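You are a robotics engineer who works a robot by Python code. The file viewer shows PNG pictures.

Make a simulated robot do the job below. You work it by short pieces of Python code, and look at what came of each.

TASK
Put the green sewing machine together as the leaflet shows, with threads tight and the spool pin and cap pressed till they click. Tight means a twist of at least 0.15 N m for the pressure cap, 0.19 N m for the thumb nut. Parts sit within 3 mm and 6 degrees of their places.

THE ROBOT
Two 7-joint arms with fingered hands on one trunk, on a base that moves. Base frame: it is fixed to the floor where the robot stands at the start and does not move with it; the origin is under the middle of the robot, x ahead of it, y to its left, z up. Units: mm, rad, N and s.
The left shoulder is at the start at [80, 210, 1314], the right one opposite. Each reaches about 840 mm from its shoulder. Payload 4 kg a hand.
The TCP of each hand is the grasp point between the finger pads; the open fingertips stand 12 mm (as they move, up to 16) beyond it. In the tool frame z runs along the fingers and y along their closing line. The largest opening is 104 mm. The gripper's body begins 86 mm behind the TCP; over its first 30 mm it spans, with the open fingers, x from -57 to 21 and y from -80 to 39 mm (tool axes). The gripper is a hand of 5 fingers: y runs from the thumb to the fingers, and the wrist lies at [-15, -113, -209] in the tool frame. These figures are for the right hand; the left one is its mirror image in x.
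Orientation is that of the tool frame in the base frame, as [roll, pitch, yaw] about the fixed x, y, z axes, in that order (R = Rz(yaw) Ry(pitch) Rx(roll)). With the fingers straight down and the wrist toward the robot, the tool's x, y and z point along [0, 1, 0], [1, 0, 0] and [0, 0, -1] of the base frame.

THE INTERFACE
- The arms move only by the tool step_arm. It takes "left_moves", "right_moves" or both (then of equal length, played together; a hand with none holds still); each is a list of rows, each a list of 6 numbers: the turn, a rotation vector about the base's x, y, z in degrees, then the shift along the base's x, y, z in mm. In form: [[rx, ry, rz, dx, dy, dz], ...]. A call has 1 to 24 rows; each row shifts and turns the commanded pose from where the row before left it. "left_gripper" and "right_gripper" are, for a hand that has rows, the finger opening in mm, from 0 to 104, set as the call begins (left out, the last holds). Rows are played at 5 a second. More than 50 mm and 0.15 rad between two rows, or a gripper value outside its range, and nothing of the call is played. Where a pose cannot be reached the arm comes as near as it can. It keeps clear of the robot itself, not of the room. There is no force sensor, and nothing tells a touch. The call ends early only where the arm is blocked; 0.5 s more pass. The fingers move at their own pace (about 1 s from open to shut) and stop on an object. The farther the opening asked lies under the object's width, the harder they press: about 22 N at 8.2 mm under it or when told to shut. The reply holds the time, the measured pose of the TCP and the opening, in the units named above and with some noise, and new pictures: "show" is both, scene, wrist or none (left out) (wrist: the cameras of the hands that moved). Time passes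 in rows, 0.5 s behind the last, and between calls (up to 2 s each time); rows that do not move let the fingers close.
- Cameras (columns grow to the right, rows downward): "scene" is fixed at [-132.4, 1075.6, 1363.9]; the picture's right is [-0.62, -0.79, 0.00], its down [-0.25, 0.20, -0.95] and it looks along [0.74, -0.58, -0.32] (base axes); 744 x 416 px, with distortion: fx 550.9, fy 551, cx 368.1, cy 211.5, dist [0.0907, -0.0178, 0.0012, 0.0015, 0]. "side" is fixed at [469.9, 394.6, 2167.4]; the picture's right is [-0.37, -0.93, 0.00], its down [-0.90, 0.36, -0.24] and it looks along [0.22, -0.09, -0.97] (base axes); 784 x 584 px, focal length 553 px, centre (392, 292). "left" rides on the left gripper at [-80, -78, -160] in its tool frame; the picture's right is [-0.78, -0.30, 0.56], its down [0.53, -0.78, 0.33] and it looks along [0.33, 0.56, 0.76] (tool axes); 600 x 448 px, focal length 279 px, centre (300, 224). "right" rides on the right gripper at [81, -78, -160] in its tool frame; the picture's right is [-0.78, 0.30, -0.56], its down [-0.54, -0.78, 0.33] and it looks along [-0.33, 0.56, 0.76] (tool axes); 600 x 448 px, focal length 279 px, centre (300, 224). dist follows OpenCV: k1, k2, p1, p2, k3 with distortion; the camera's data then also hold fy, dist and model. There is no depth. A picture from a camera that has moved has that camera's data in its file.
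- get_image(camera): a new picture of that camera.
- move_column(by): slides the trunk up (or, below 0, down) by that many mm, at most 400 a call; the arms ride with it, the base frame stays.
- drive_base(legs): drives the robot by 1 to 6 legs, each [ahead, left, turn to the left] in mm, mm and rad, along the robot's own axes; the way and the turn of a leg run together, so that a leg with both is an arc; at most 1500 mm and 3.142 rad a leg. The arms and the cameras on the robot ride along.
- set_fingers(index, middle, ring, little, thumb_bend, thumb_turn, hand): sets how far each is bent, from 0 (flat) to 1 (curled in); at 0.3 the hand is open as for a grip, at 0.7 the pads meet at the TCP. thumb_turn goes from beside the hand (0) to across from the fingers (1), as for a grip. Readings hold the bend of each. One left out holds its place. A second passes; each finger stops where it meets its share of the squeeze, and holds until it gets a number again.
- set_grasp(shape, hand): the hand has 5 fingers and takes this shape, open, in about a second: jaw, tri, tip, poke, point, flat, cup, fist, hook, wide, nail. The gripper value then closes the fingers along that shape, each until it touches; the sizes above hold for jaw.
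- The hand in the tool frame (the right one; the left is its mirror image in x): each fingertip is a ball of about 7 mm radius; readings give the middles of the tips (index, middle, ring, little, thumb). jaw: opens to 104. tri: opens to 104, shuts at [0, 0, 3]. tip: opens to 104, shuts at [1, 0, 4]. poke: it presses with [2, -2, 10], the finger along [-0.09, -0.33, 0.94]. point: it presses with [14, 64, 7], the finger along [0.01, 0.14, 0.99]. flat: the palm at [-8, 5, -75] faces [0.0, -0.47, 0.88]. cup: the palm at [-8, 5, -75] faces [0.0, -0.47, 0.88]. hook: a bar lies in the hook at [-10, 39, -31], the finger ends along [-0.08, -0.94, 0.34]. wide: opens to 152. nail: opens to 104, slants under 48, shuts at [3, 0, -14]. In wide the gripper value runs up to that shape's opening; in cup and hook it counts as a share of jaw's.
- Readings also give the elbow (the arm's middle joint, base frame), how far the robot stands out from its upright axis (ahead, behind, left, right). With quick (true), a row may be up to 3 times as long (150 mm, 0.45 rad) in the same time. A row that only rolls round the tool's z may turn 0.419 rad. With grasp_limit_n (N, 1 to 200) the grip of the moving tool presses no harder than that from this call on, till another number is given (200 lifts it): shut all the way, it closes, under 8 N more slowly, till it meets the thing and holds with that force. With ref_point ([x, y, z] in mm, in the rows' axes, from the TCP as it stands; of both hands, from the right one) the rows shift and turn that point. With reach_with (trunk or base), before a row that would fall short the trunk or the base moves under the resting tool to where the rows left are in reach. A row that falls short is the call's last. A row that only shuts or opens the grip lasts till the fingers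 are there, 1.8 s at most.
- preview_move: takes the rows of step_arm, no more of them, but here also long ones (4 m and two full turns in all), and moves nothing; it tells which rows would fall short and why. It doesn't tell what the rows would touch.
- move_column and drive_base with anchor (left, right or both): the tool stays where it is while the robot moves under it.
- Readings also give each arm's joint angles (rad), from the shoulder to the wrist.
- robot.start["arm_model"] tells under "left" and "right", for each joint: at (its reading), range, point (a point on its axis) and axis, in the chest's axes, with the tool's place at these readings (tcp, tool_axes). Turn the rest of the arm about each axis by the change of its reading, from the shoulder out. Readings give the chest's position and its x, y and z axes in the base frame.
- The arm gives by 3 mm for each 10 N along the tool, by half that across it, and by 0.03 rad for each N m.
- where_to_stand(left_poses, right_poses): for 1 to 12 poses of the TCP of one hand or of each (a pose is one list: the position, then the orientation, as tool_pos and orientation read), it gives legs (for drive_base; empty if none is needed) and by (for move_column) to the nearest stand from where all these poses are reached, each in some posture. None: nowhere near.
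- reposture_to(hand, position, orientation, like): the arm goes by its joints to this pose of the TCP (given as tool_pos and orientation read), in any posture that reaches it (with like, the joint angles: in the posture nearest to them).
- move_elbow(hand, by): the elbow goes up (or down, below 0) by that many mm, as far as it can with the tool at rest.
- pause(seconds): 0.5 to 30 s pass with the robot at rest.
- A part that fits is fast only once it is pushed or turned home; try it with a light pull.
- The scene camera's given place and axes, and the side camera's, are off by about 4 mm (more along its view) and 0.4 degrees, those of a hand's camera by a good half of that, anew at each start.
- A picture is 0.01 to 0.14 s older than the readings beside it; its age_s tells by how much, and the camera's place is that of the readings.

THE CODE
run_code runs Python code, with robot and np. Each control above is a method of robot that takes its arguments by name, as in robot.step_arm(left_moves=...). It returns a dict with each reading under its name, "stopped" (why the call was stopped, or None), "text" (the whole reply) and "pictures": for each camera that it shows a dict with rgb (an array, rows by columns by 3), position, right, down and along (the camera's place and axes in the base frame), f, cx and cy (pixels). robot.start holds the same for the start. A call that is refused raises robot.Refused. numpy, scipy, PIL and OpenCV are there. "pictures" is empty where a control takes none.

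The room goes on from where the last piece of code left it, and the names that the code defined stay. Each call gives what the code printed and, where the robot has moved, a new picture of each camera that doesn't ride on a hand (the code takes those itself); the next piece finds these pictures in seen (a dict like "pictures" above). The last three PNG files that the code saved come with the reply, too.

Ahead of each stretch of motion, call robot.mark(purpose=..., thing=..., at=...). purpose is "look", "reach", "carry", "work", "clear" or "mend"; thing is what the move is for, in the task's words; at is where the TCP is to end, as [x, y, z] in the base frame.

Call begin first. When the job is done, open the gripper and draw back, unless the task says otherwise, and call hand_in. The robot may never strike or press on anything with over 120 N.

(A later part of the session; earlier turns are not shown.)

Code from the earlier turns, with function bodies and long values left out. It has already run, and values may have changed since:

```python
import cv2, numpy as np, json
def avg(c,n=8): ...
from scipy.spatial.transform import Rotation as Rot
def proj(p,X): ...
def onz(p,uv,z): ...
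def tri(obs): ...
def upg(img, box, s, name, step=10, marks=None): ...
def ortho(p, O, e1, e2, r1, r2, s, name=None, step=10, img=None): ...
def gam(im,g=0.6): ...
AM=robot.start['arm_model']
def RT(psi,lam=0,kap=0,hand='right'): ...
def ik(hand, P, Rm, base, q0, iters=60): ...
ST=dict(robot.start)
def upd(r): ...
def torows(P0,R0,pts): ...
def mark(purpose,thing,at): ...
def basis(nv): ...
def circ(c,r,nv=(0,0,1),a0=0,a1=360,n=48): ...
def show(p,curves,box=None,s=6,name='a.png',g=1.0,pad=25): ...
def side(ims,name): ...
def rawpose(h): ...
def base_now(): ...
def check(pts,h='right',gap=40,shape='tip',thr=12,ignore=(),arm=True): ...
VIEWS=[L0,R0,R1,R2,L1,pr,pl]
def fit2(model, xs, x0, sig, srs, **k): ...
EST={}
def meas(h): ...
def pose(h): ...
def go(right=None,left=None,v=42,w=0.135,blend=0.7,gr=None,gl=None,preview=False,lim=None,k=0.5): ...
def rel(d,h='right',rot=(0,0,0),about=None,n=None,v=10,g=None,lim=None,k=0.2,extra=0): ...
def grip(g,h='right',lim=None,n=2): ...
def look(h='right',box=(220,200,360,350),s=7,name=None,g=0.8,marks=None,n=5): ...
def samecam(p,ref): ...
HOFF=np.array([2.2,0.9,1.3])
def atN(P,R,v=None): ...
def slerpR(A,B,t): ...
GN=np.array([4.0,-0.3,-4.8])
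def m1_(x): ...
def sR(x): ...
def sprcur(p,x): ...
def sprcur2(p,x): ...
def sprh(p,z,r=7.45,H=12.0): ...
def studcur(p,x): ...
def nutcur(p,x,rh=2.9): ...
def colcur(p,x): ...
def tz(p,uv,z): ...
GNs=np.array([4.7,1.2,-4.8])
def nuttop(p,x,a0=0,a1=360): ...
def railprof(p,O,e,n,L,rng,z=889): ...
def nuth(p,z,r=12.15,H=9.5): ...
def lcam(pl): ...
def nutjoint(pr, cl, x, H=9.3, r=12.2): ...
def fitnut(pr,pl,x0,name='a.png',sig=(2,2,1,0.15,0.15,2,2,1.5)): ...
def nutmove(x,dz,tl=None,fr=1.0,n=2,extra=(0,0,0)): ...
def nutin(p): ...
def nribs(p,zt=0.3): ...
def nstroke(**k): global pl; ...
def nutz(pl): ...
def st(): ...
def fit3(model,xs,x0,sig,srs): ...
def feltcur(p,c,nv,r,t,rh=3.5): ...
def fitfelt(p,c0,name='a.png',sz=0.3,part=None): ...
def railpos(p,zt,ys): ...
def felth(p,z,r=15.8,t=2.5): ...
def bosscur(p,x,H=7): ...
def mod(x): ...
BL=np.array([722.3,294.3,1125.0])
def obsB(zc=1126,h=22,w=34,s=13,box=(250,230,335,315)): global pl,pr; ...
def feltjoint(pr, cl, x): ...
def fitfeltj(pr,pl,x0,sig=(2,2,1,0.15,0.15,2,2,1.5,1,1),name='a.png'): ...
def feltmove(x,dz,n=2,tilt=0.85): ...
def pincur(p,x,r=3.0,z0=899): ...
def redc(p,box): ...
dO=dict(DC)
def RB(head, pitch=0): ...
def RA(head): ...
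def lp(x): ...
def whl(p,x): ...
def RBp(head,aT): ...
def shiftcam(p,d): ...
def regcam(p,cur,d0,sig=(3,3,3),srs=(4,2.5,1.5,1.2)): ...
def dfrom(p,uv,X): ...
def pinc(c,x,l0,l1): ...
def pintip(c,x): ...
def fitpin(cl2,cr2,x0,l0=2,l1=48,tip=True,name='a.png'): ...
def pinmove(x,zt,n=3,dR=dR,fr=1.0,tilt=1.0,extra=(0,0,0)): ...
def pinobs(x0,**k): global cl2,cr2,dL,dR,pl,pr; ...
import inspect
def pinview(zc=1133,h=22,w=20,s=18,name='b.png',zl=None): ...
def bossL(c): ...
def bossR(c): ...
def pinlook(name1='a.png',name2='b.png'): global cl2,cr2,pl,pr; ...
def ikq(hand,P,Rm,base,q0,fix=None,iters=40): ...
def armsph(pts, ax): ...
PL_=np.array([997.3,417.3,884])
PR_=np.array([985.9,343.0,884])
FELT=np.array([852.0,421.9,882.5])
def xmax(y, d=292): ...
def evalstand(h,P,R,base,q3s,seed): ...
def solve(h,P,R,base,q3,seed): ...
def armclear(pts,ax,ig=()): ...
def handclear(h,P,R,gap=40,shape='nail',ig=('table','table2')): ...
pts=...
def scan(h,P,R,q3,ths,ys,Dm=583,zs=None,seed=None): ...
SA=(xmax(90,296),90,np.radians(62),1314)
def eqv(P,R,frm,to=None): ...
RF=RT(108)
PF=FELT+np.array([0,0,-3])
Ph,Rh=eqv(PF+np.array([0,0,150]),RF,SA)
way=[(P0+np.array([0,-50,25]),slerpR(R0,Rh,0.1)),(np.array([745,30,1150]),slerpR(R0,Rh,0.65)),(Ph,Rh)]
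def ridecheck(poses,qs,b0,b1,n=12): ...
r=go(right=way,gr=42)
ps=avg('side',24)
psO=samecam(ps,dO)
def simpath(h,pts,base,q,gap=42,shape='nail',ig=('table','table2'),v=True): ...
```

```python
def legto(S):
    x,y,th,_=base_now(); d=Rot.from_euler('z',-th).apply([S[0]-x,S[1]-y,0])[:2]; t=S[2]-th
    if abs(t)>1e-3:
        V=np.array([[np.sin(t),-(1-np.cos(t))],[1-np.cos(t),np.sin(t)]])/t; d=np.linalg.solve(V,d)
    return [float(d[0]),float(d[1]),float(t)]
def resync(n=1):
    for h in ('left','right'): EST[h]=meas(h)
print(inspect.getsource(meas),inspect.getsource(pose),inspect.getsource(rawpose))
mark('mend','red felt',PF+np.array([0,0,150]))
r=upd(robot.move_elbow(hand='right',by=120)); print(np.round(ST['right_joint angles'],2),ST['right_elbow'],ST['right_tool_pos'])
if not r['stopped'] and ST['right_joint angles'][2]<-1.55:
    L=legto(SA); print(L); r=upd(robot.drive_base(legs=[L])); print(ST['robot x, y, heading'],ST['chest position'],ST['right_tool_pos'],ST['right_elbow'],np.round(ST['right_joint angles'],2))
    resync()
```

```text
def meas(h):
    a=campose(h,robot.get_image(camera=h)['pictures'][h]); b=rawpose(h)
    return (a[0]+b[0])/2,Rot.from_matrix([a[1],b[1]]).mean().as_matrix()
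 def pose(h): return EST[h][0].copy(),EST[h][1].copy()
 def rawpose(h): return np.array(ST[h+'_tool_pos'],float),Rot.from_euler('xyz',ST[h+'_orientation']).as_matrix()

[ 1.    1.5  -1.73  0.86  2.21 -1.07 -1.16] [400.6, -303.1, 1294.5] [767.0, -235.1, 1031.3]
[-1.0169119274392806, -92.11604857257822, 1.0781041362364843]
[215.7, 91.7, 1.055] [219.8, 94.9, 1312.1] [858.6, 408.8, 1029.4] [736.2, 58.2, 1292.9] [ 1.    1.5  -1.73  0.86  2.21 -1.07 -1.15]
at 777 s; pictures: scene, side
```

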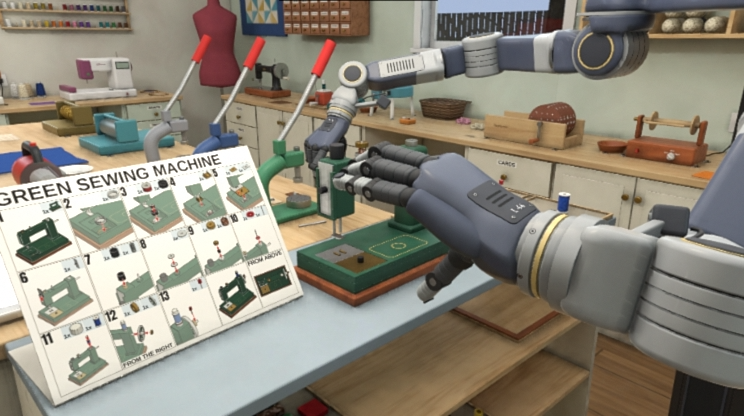

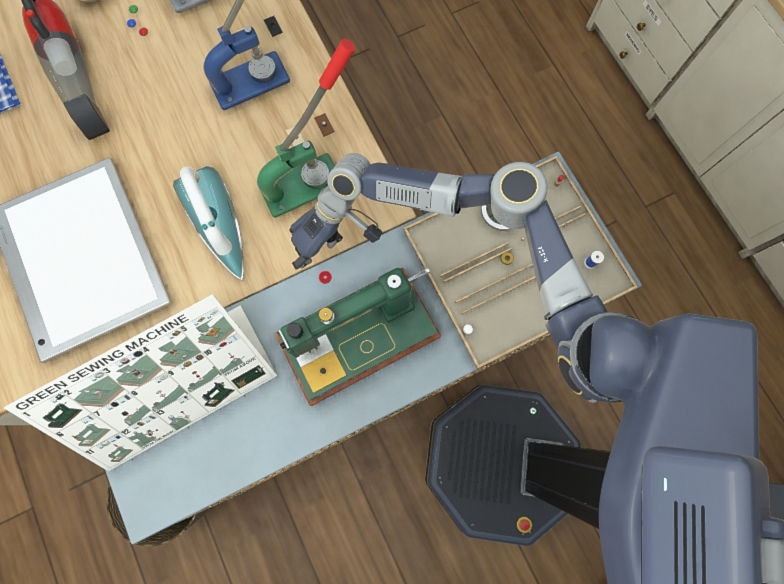

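```python
p1=look('right',n=10)
upg(gam(p1['rgb'],0.8),(0,0,600,448),2,'a.png',step=50,marks=proj(p1,np.array([FELT,PL_,PR_,BL])))
print(proj(p1,np.array([FELT,PL_,PR_,BL])).round(1))
q=simpath('right',[(PF+np.array([0,0,z]),RF) for z in np.linspace(150,0,16)],base_now(),ST['right_joint angles'])
print(GN,GNs,HOFF)
for v in VIEWS[-30:-14]:
    if 'tips' in v: print(np.round(v['tool'][0],1),np.round(Rot.from_matrix(v['tool'][1]).as_euler('xyz',degrees=True),1),np.array(v['tips'])[[0,4]].tolist())
```

```text
[[ 225.6  288. ]
 [ 309.2  377. ]
 [ 265.7  438.2]
 [-777.7 -102.1]]
arm (37.7, 'fore', 'pillar', 15) hand (31.7, 'camera', 'pillar', 8) ikerr 0.0 margin 0.41 q [ 0.78  1.19 -1.71  0.44  2.23 -1.   -1.48] elb [ 713.  115. 1204.]
[ 4.  -0.3 -4.8] [ 4.7  1.2 -4.8] [2.2 0.9 1.3]
[ 703.9  438.  1145.6] [-180.   -0.   89.] [[10.5, 14.6, 4.2], [-3.8, -15.9, 2.0]]
[ 703.9  438.1 1145.6] [-180.   -0.   78.] [[8.1, 10.4, 2.9], [13.9, 4.3, -4.2]]
[ 707.9  439.6 1169.6] [-180.   -0.   78.] [[8.9, 10.8, 3.5], [-0.1, -11.5, 2.1]]
[ 700.9 -140.8  912. ] [-179.9   -0.    95.9] [[1.3, 28.0, -14.1], [0.7, -27.8, -15.0]]
[ 699.5 -138.4  883.2] [180.   0.  96.] [[1.3, 28.0, -14.1], [0.7, -27.8, -15.0]]
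[ 699.5 -138.4  883.2] [180.   0.  96.] [[3.1, 18.5, -14.8], [1.9, -24.4, -15.5]]
[ 699.5 -138.5  901.3] [-180.    0.   96.] [[2.1, 18.1, -13.1], [2.1, -22.8, -14.9]]
[ 699.5 -138.5  901.3] [-180.    0.   96.] [[3.0, 17.9, -14.3], [0.9, -23.4, -13.5]]
[ 724.9  288.8 1130.9] [179.4  13.4 107.9] [[2.9, 17.1, -14.3], [1.6, -24.6, -13.9]]
[ 725.2  290.2 1125.4] [179.8  10.9 108. ] [[2.9, 17.1, -14.3], [1.6, -24.6, -13.9]]
[ 724.7  290.3 1123.4] [179.8  10.9 108. ] [[2.9, 17.1, -14.3], [1.6, -24.6, -13.9]]
[ 724.9  290.5 1158.9] [-180.   -0.  108.] [[0.9, 29.2, -13.1], [0.3, -29.9, -14.5]]
[ 762.8 -101.7  985.3] [-180.   -0.  108.] [[8.0, 16.5, 3.4], [-0.6, -16.3, 2.5]]
[ 761.6 -103.1  952.1] [-180.   -0.  108.] [[7.9, 11.4, 4.5], [-0.6, -13.2, 3.0]]
[ 761.4 -102.4  952.1] [-180.   -0.  108.] [[9.1, 1.3, 4.3], [-0.3, -4.9, 3.7]]
[ 761.3 -102.4  968.1] [-180.   -0.  108.] [[9.2, 1.0, 3.4], [0.7, -2.7, 2.1]]
at 777 s; pictures: a.png
```

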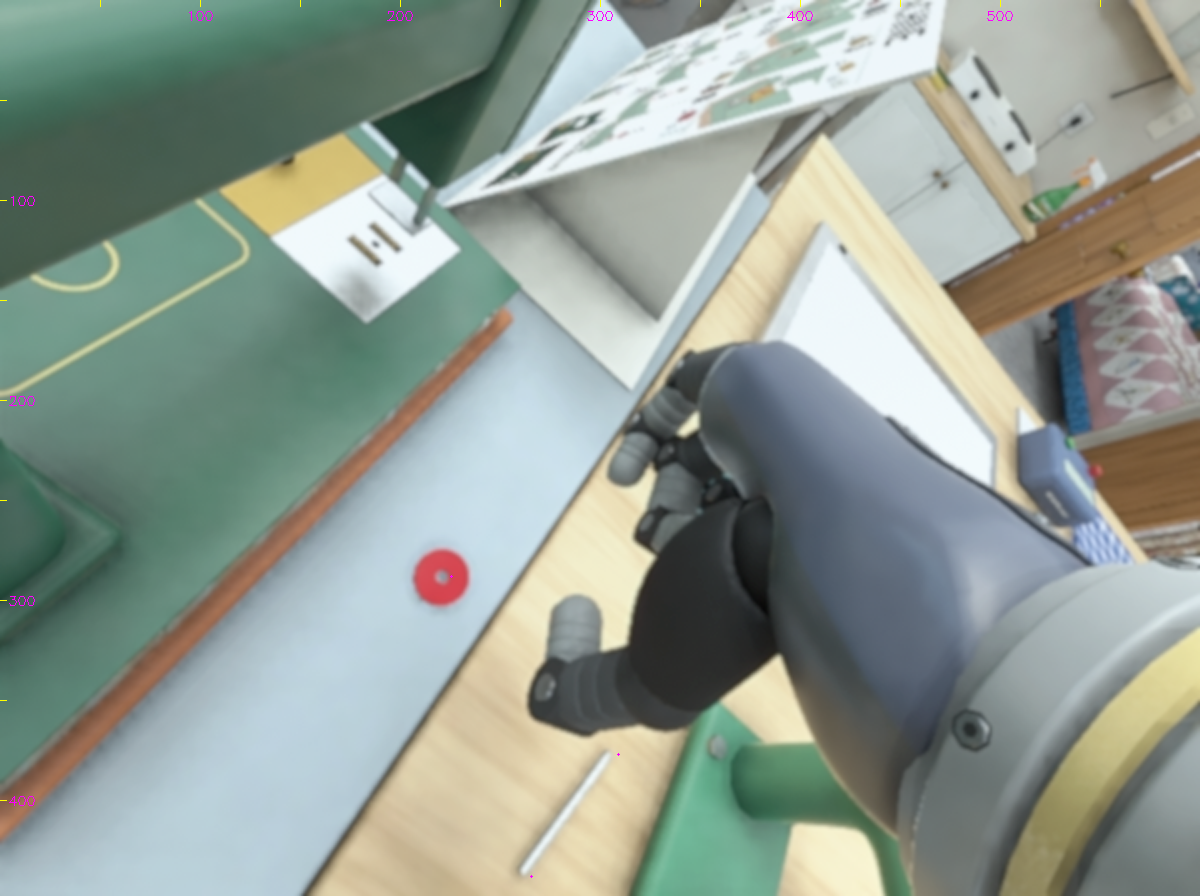

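```python
c1=redc(p1,(200,268,242,310)); print(c1,onz(p1,c1,883.5),onz(p1,c1,880))
for uv in [(304.3,376.3),(261.2,437.3)]: print(onz(p1,uv,884))
iv=[i for i,v in enumerate(VIEWS) if 'tips' in v and abs(v['tool'][0][0]-699.5)<2 and abs(v['tool'][0][1]+139)<3]; print(iv)
side([upg(gam(VIEWS[i]['rgb'],0.8),(240,205,350,335),4,None) for i in iv[:4]],'a.png')
```

```text
[220.724 288.755] [848.372 417.143 883.5  ] [848.874 418.358 880.   ]
[991.145 413.845 884.   ]
[980.912 341.011 884.   ]
[373, 374, 375, 376, 377]
at 777 s; pictures: a.png
```

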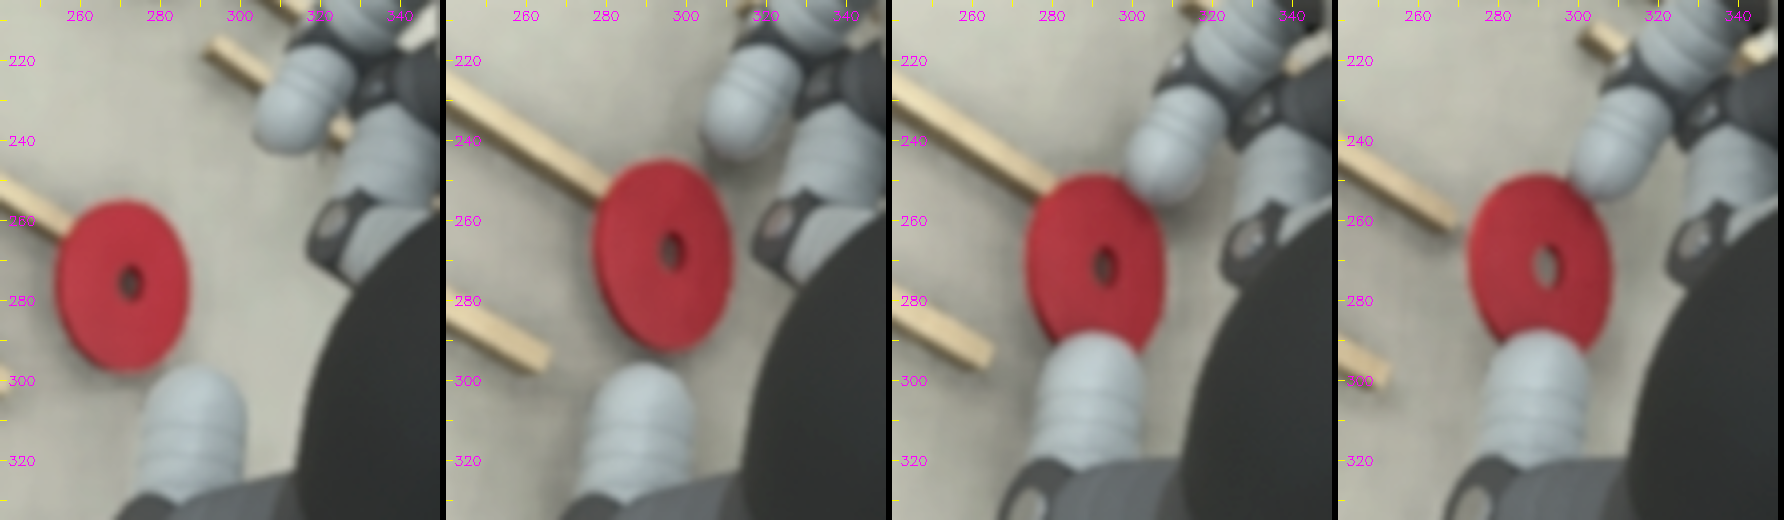

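```python
FE=np.array([848.4,417.3,881])
mark('mend','red felt',atN(FE,RF)[0])
r=go(right=[atN(FE+[0,0,60],RF),atN(FE+[0,0,30],RF,25)])
print(ST['chest position']); st()
p2=look('right',n=10)
u=proj(p2,FE+[0,0,2.5])[0]; c2=redc(p2,(int(u[0])-26,int(u[1])-28,int(u[0])+24,int(u[1])+24)); print(c2,tri([(p1,c1),(p2,c2)]))
upg(gam(p2['rgb'],0.8),(220,200,360,350),6,'a.png',marks=[u,c2])
_,_,pt,ax=ikq('right',*pose('right'),base_now(),ST['right_joint angles'],None,1); print(armclear(pt,ax))
```

```text
right n 5 at [852.3 417.1 906.6] err [ 0.1 -1.7  0.4] [-0.12  0.18 -0.26] gap 41.9 q [ 0.88  1.25 -1.73  0.62  2.18 -0.98 -1.37] elb [ 724.   88. 1221.]
[219.2, 95.8, 1312.2]
dev [ 0.1 -0.9  0.2] rdev [-0.06  0.09 -0.13] gap 41.9 [[0.8, 29.4, -13.4], [-8.4, -4.0, -47.6], [1.2, -28.7, -14.7]]
[274.789 277.579] (array([848.063, 417.219, 883.782]), [[-0.1, -0.3], [0.1, 0.4]])
(57.3, 'fore', 'pillar')
at 778 s; pictures: scene, side, a.png
```

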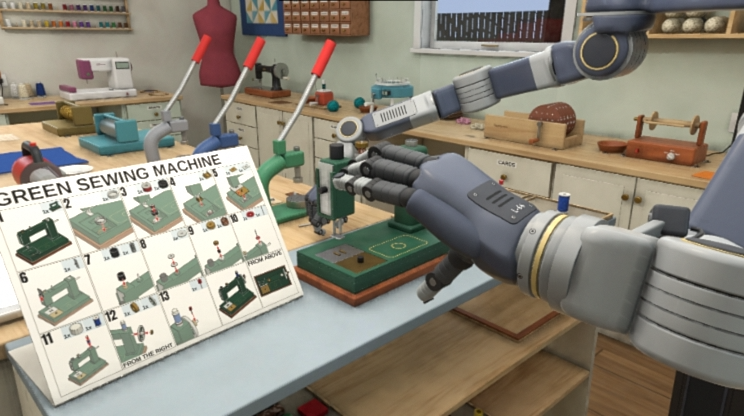

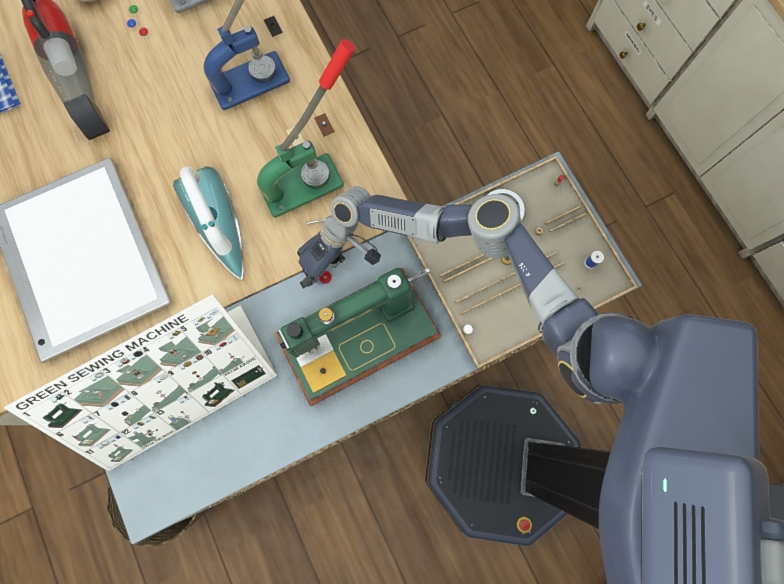

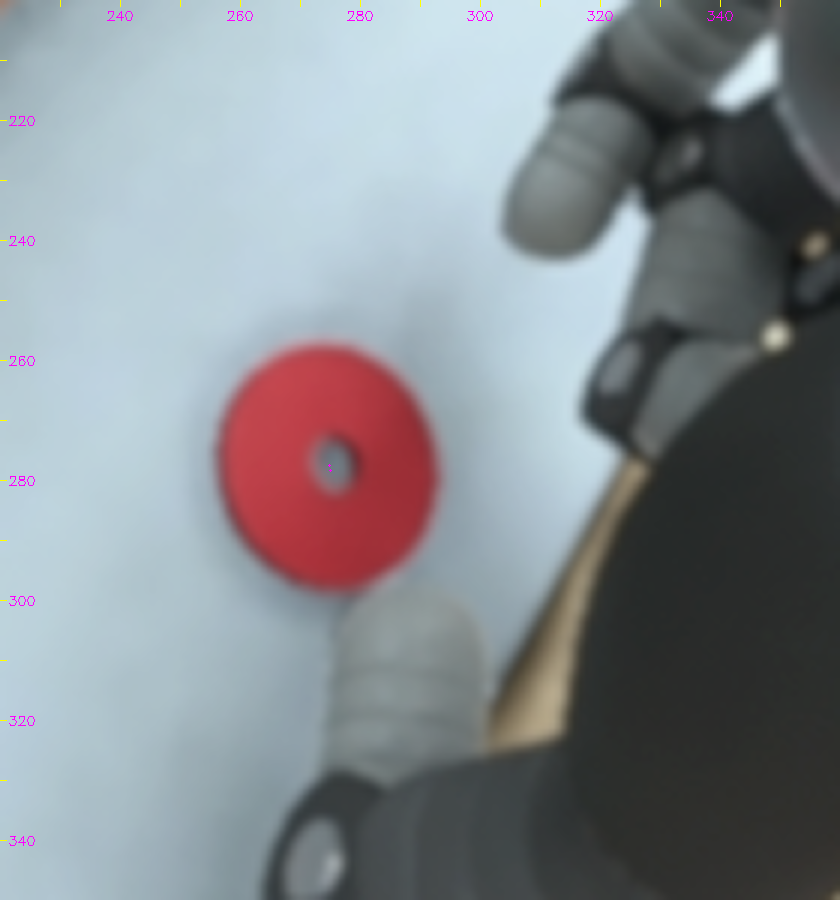

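```python
FE=np.array([848.1,417.2,882.5])
T=atN(FE,RF)[0]; T[2]=880.5
r=go(right=[(T+[0,0,8],RF,18),(T,RF,8)],k=0); st()
p3=look('right',n=6); upg(gam(p3['rgb'],0.8),(240,205,350,335),6,'a.png')
_,_,pt,ax=ikq('right',*pose('right'),base_now(),ST['right_joint angles'],None,1); print(armclear(pt,ax),ST['chest position'])
```

```text
right n 4 at [851.5 419.7 880.6] err [-0.3  1.   0.1] [ 0.15 -0.09  0.27] gap 41.9 q [ 0.84  1.19 -1.69  0.53  2.18 -0.98 -1.44] elb [ 719.  101. 1200.]
dev [-0.3  1.   0.1] rdev [ 0.15 -0.09  0.27] gap 41.9 [[0.8, 29.4, -13.4], [-8.4, -4.0, -47.6], [1.2, -28.7, -14.7]]
(45.2, 'fore', 'pillar') [219.2, 95.9, 1312.2]
at 780 s; pictures: scene, side, a.png
```

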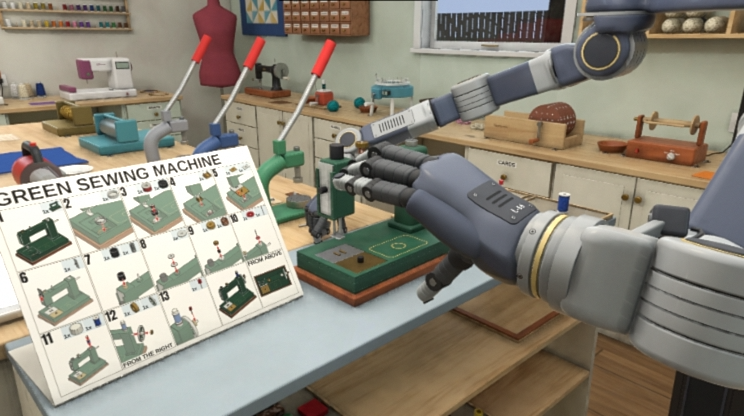

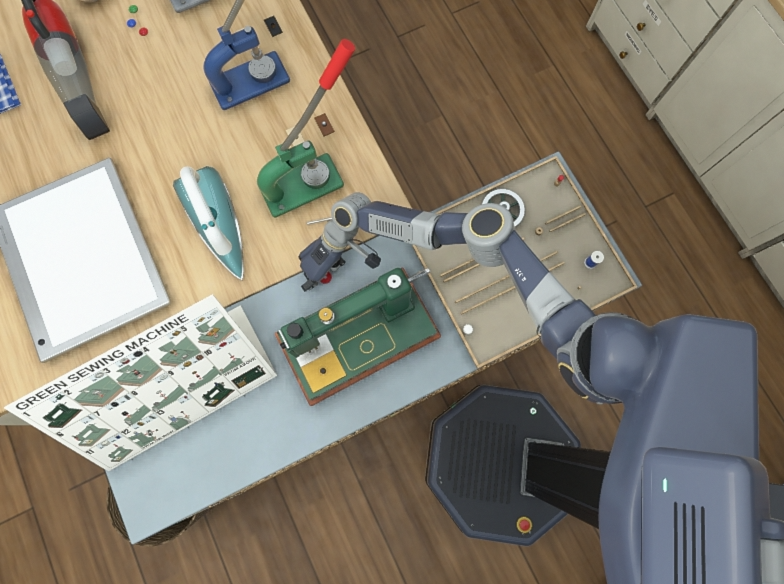

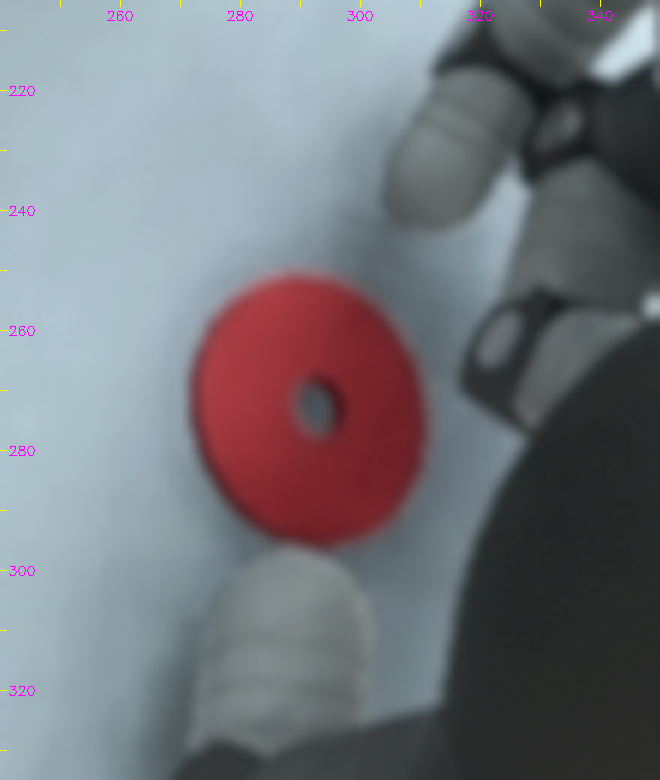

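```python
c3=redc(p3,(265,245,316,300)); print(c3,tz(p3,c3,-3.3),tri([(p1,c1),(p2,c2),(p3,c3)]))
r=rel([0.2,-0.7,-3],n=2,k=0); st()
p4=look('right',n=6); c4=redc(p4,(265,243,318,299)); print(c4,tz(p4,c4,-6))
upg(gam(p4['rgb'],0.8),(240,205,350,335),6,'a.png')
```

```text
[291.145 272.957] [ 5.3 -1.6 -3.3] (array([848.862, 418.885, 879.335]), [[0.1, -0.3], [-0.8, 0.7], [0.7, -0.4]])
est [852.  418.  877.5] dev [-1.4  0.7  0.3] [ 0.18 -0.03  0.31] gap 41.9
dev [-1.4  0.7  0.3] rdev [ 0.18 -0.03  0.31] gap 41.9 [[0.8, 29.4, -13.4], [-8.4, -4.0, -47.6], [1.2, -28.7, -14.7]]
[293.441 271.607] [ 5.3 -1.3 -6. ]
at 780 s; pictures: scene, side, a.png
```

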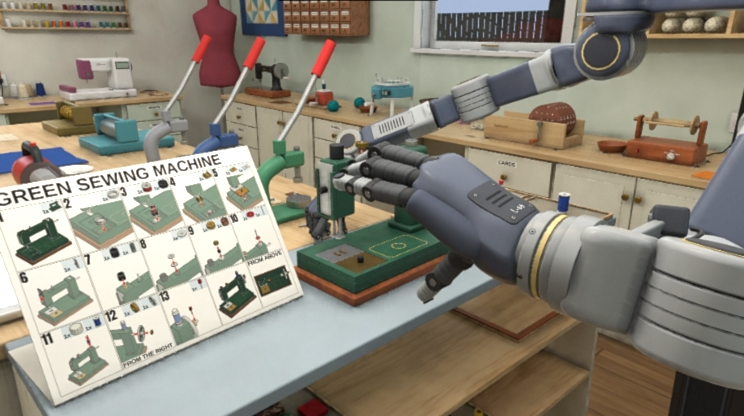

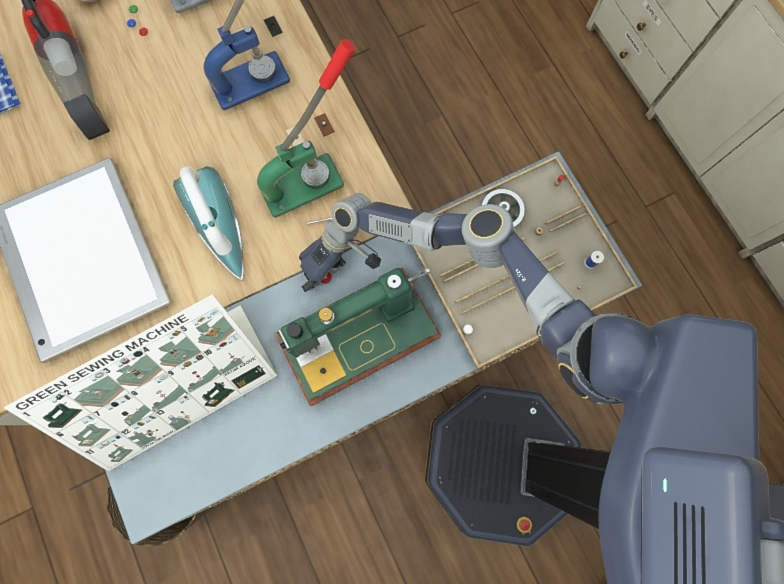

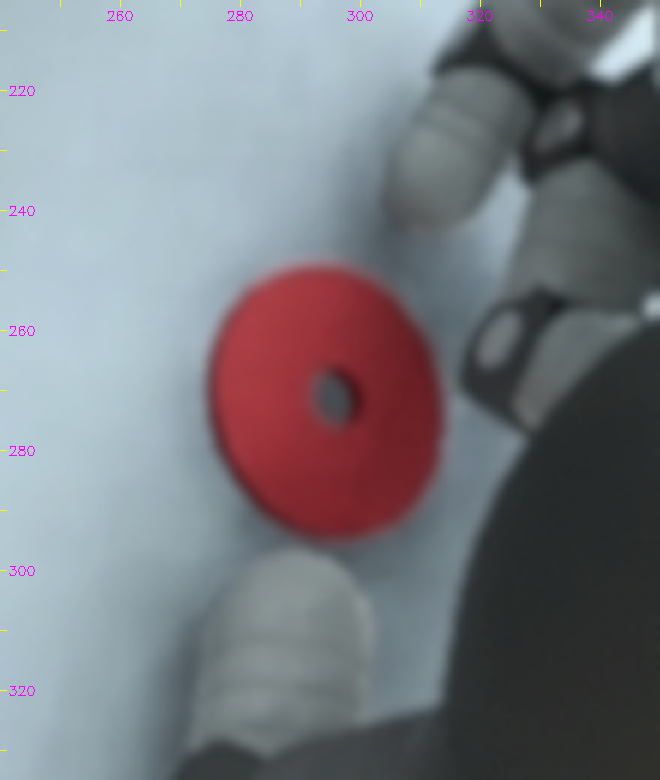

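```python
r=rel([0,0,-2.5],n=1,k=0); st()
p5=look('right',n=6); c5=redc(p5,(265,243,320,299)); print(c5,tz(p5,c5,-6))
upg(gam(p5['rgb'],0.8),(240,205,350,335),6,'a.png')
```

```text
est [852. 418. 875.] dev [-1.1  1.6  0. ] [ 0.25 -0.02  0.3 ] gap 41.9
dev [-1.1  1.6  0. ] rdev [ 0.25 -0.02  0.3 ] gap 41.9 [[0.8, 29.4, -13.4], [-8.4, -4.0, -47.6], [1.2, -28.7, -14.7]]
[294.432 270.972] [ 4.8 -0.5 -6. ]
at 781 s; pictures: scene, side, a.png
```

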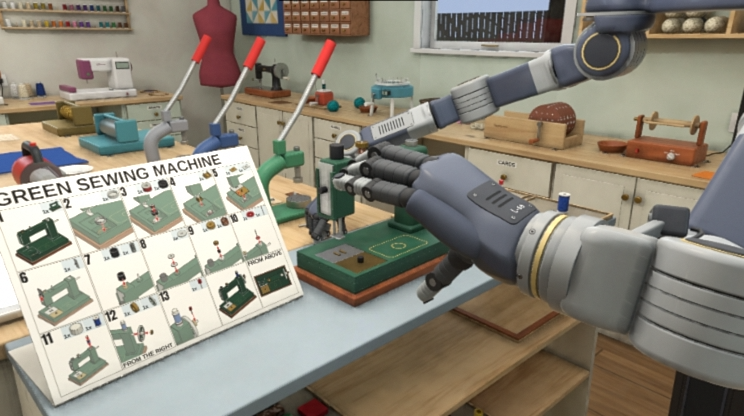

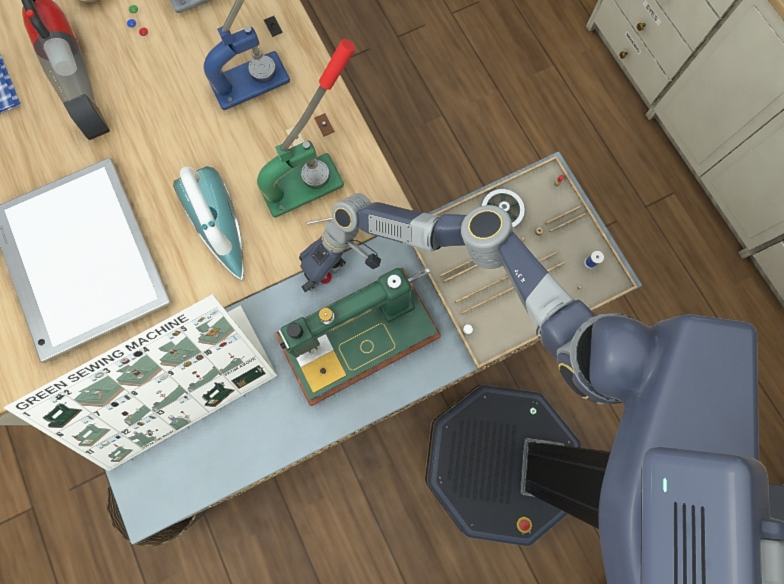

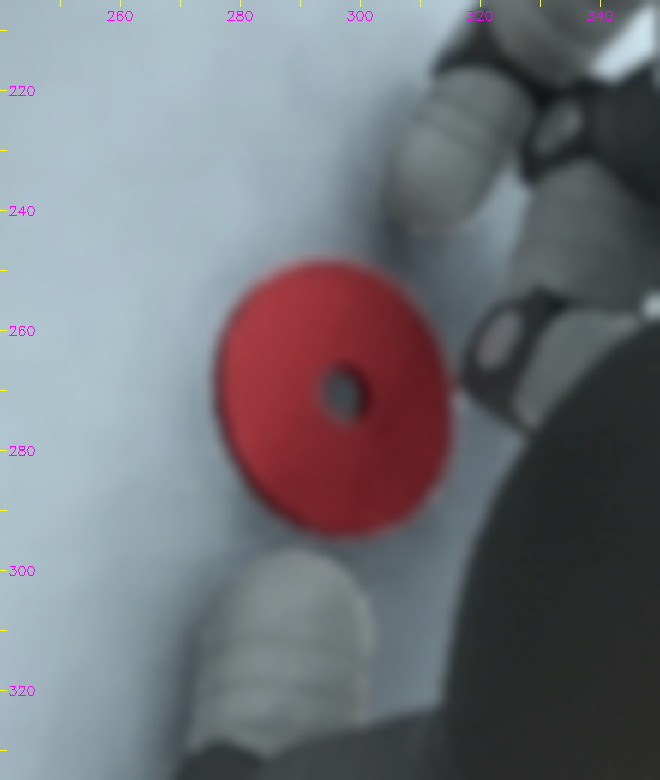

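```python
r=rel([0,0,-2.0],n=1,k=0); st()
p6=look('right',n=6); c6=redc(p6,(265,243,320,299)); print(c6,tz(p6,c6,-6))
upg(gam(p6['rgb'],0.8),(240,205,350,335),6,'a.png')
```

```text
est [852. 418. 873.] dev [-0.2  0.6  1. ] [ 0.25 -0.01  0.25] gap 41.9
dev [-0.2  0.6  1. ] rdev [ 0.25 -0.01  0.25] gap 41.9 [[1.1, 29.4, -13.3], [-8.4, -4.0, -47.6], [1.2, -28.7, -14.7]]
[295.64  270.252] [ 4.1  0.5 -6. ]
at 781 s; pictures: scene, side, a.png
```

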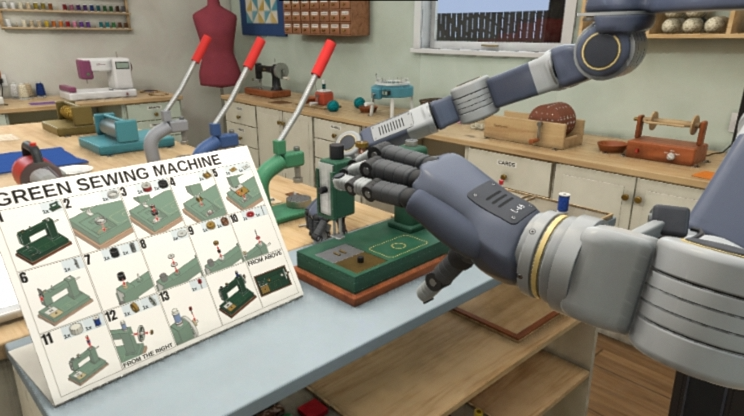

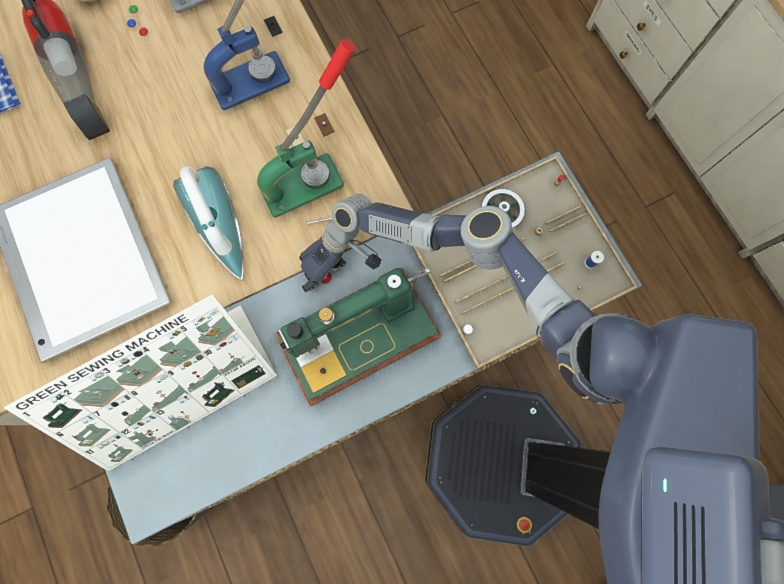

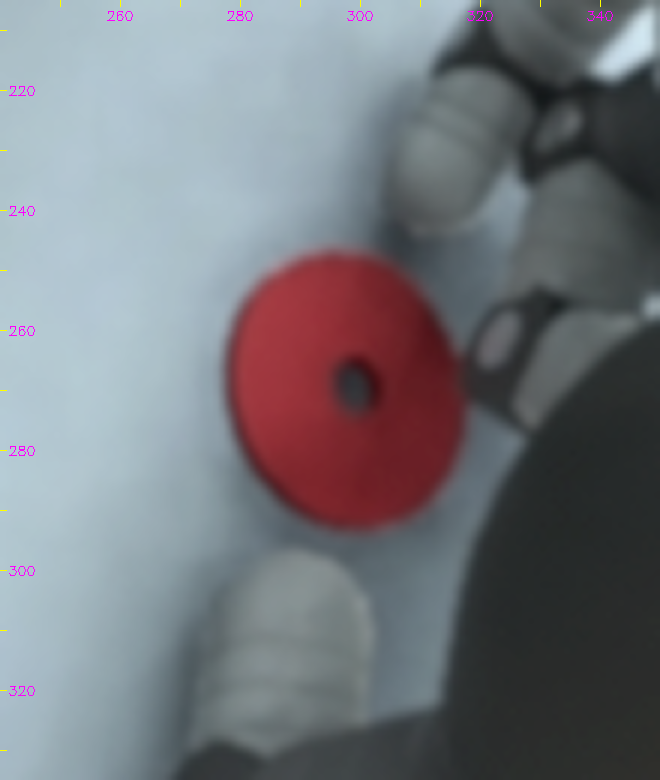

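```python
r=rel([0,0,-1.0],n=1,k=0); st()
r=grip(0,lim=5,n=3); st()
p7=look('right',n=6); upg(gam(p7['rgb'],0.8),(240,205,350,335),6,'a.png')
```

```text
est [852. 418. 872.] dev [0.1 0.8 1.6] [ 0.27 -0.03  0.25] gap 41.9
dev [0.1 0.8 1.6] rdev [ 0.27 -0.03  0.25] gap 41.9 [[0.6, 28.5, -14.0], [-8.4, -4.0, -47.6], [1.2, -28.7, -14.7]]
gap 24.9 tips [2.5, 18.8, -13.0] [2.2, -21.7, -14.0] dev [0.3 0.4 1.9]
dev [0.3 0.4 1.9] rdev [ 0.16 -0.06  0.25] gap 24.9 [[2.5, 18.8, -13.0], [-9.3, -4.4, -55.1], [2.2, -21.7, -14.0]]
at 784 s; pictures: scene, side, a.png
```

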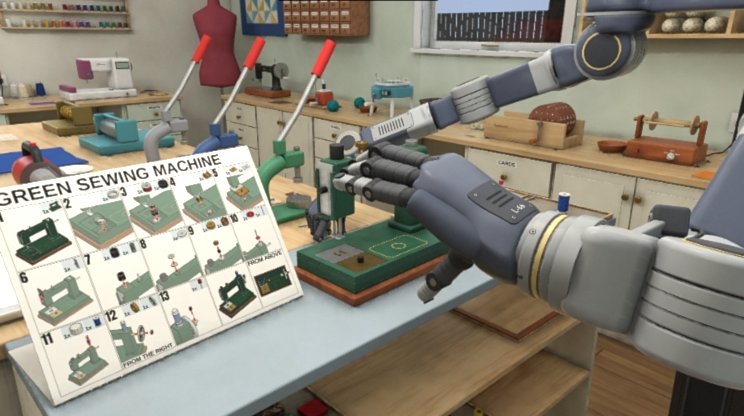

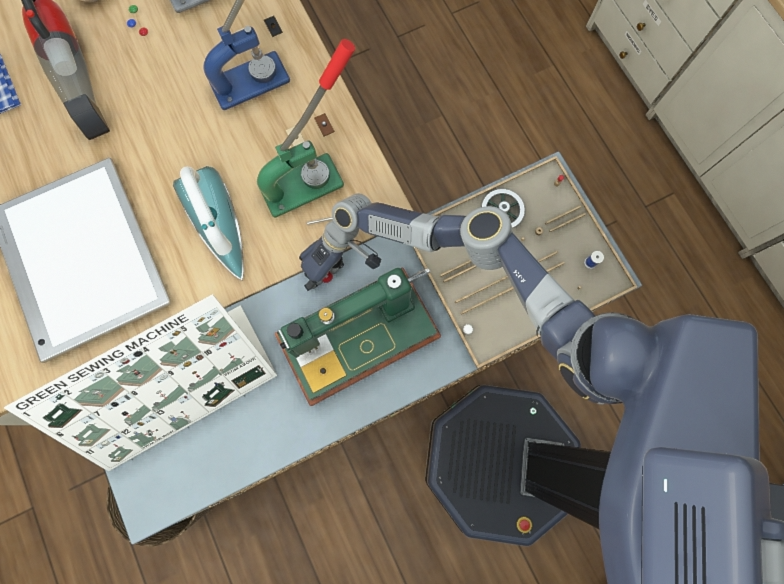

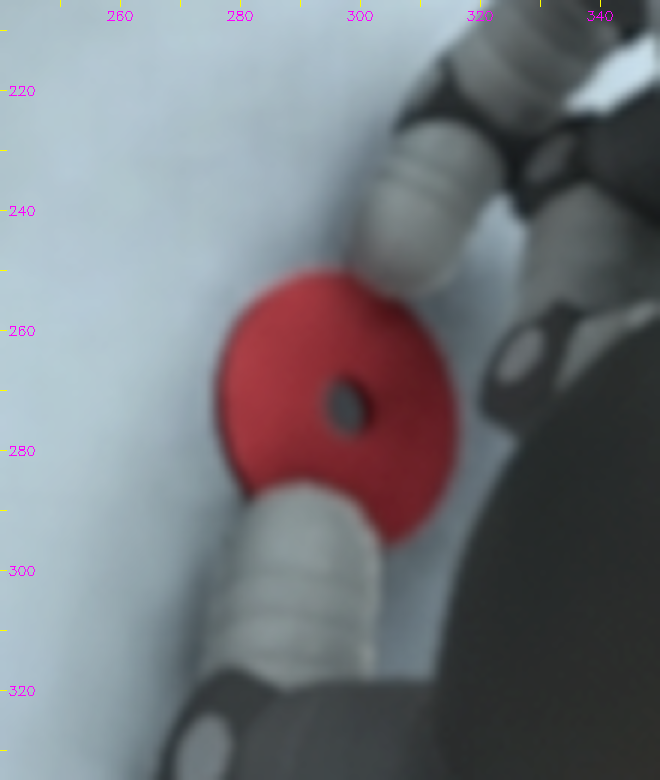

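```python
mark('mend','red felt',BL+np.array([4,0,0]))
r=rel([0,0,20],n=3,k=0.5,extra=3); st()
p8=look('right',n=8); upg(gam(p8['rgb'],0.8),(240,205,350,335),6,'a.png')
```

```text
est [852.2 418.8 892.2] dev [0.5 1.6 0.3] [ 0.15 -0.04  0.25] gap 24.4
dev [0.2 0.8 0.2] rdev [ 0.08 -0.02  0.13] gap 24.4 [[2.5, 18.8, -13.0], [-8.6, -2.6, -57.0], [2.2, -21.7, -14.0]]
at 785 s; pictures: scene, side, a.png
```

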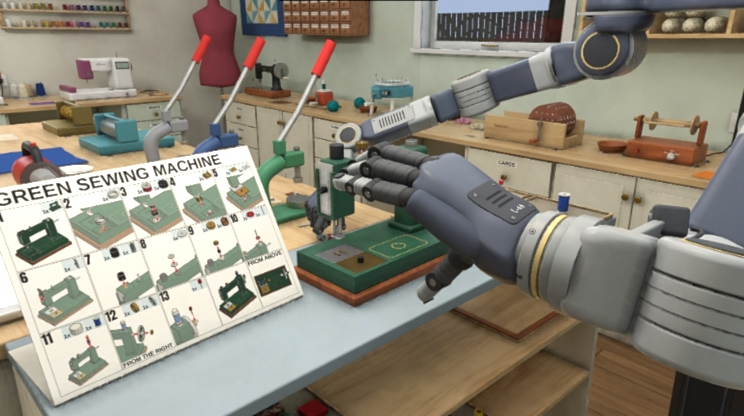

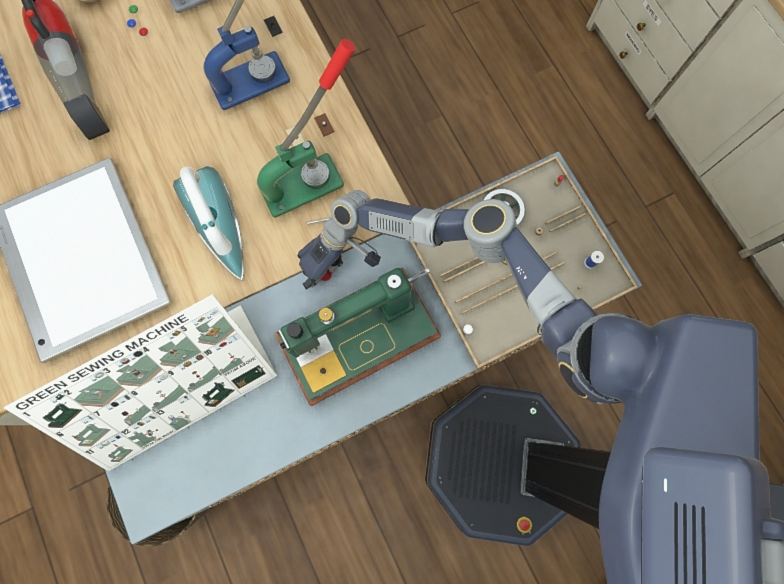

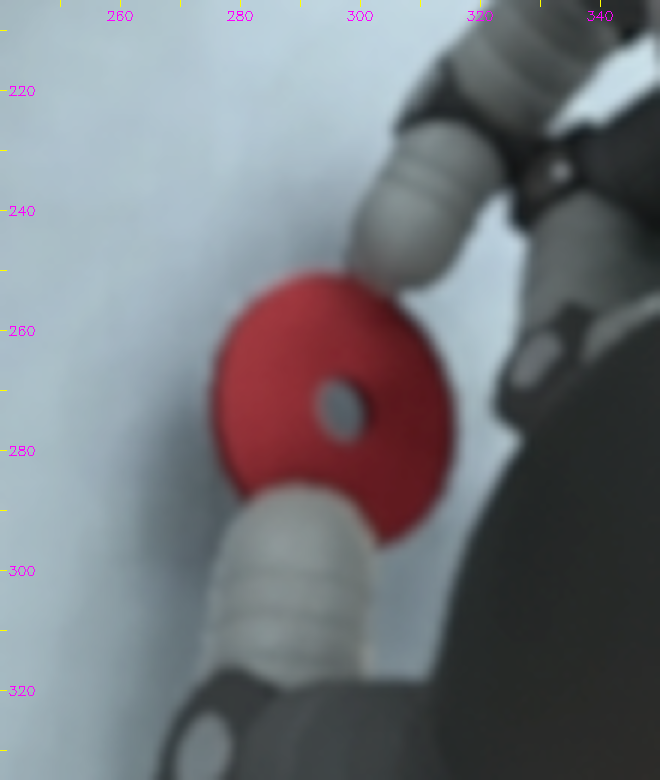

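```python
def fitfelt(p,x0):
    P_,R_=p['tool']
    def cs(x):
        c=P_+R_@x[:3]; n=R_@np.array([x[3],x[4],-1.]); n/=np.linalg.norm(n)
        e1,e2,_=basis(n); out=[]
        for r in (15.65,):
            X,Tn=circ(c,r,n,n=72); L=(X-P_)@R_; ang=np.degrees(np.arctan2(L[:,1]-x[1],L[:,0]-x[0]))
            far=(ang>112)|(ang<-150); near=(ang>-55)&(ang<55)
            out.append((X[far],Tn[far])); out.append((X[near]-2.5*n,Tn[near]))
        return out
    x=fit2(lambda x:[(p,e) for e in cs(x)],x0,x0,[2,2,0.7,0.1,0.05],(2.5,1.5,1.2)); print(x[:3].round(2),np.degrees(x[3:]).round(1),fit2.info)
    show(p,cs(x),s=10,pad=10); return x
print(tz(p8,(296.7,273.2),-7.5))
xf=fitfelt(p8,np.r_[tz(p8,(296.7,273.2),-7.5),0,0])
GF=xf[:3]+[0,0,2.5]
RBo=RT(100); BE=BL+np.array([-3,-4,0])
P0,R0=pose('right')
way=[(P0+np.array([0,-5,120]),R0),(np.array([830,385,1150.]),slerpR(R0,RBo,0.5)),(BE+[15,12,45]-RBo@GF,RBo)]
pts=go(right=way,preview=True); q=simpath('right',pts['right'],base_now(),ST['right_joint angles'],gap=26)
q=simpath('right',[(BE+[0,0,z]-RBo@GF,RBo) for z in (30,15,0)],base_now(),q,gap=26,ig=('boss',))
```

```text
[ 3.4 -1.8 -7.5]
[ 2.61 -1.5  -7.01] [-1.3 -2. ] (42, 0.06)
11 every row is in reach
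right 
arm (53.6, 'fore', 'pillar', 0) hand (31.5, 'camera', 'pillar', 1) ikerr 0.0002 margin 0.3 q [ 1.53  1.87 -1.61  1.7   2.25 -0.96 -0.67] elb [ 683.  -91. 1402.]
arm (111.7, 'j7', 'boss', 2) hand (9.7, 'index', 'pillar', 2) ikerr 0.0 margin 0.29 q [ 1.57  1.81 -1.7   1.8   2.17 -0.85 -0.67] elb [ 681. -103. 1386.]
at 785 s; pictures: scene, side, a.png
```

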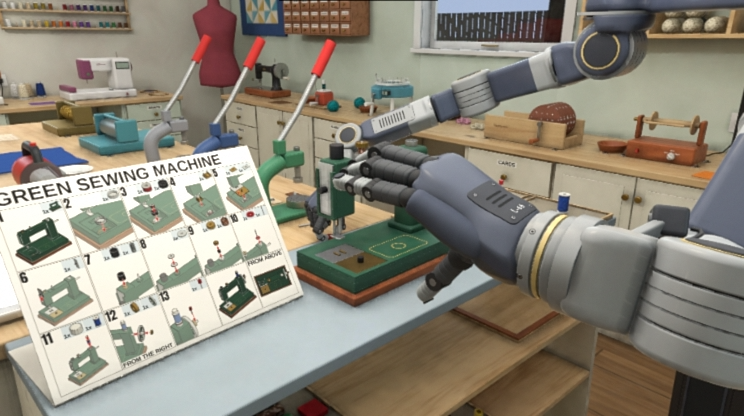

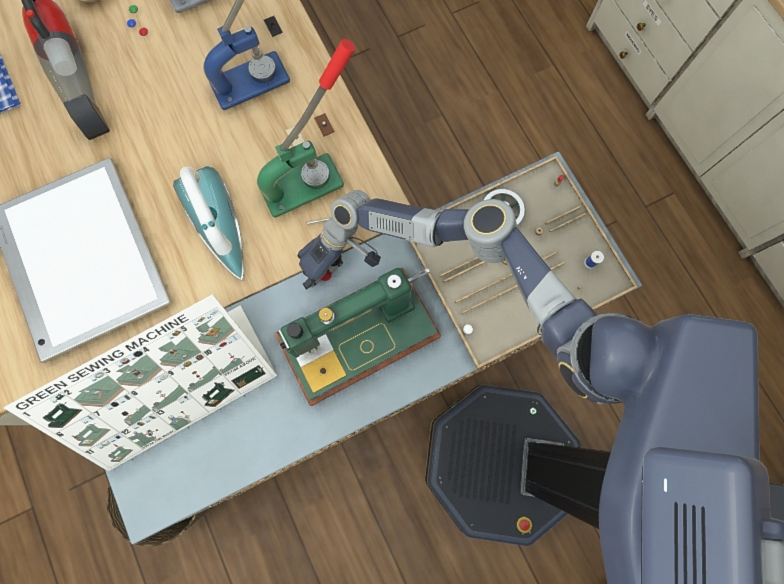

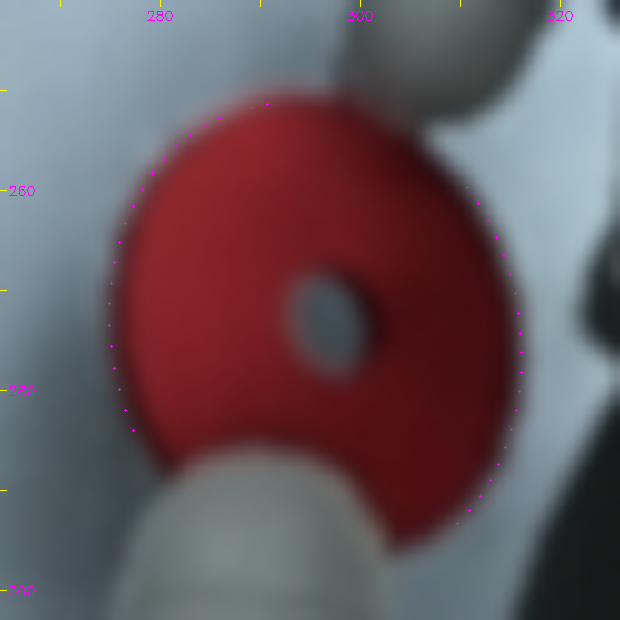

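```python
RBo=RT(95)
way=[(P0+np.array([0,-5,120]),R0),(np.array([830,385,1150.]),slerpR(R0,RBo,0.4)),(BE+[0,0,42]-RBo@GF,RBo)]
mark('mend','red felt',BE-RBo@GF)
r=go(right=way,v=38); st()
pb1=look('right',n=10)
upg(gam(pb1['rgb'],0.9),(225,215,345,335),7,'a.png',marks=proj(pb1,circ(BE,13.1)[0]))
```

```text
right n 13 at [ 720.4  293.  1161.1] err [-1.4  1.  -1.4] [-0.07 -0.2  -0.2 ] gap 24.4 q [ 1.62  1.78 -1.52  1.85  2.05 -0.96 -0.46] elb [ 678. -113. 1377.]
dev [-0.7  0.5 -0.7] rdev [-0.04 -0.1  -0.1 ] gap 24.4 [[2.5, 18.8, -13.0], [-8.6, -2.6, -57.0], [2.2, -21.7, -14.0]]
at 788 s; pictures: scene, side, a.png
```

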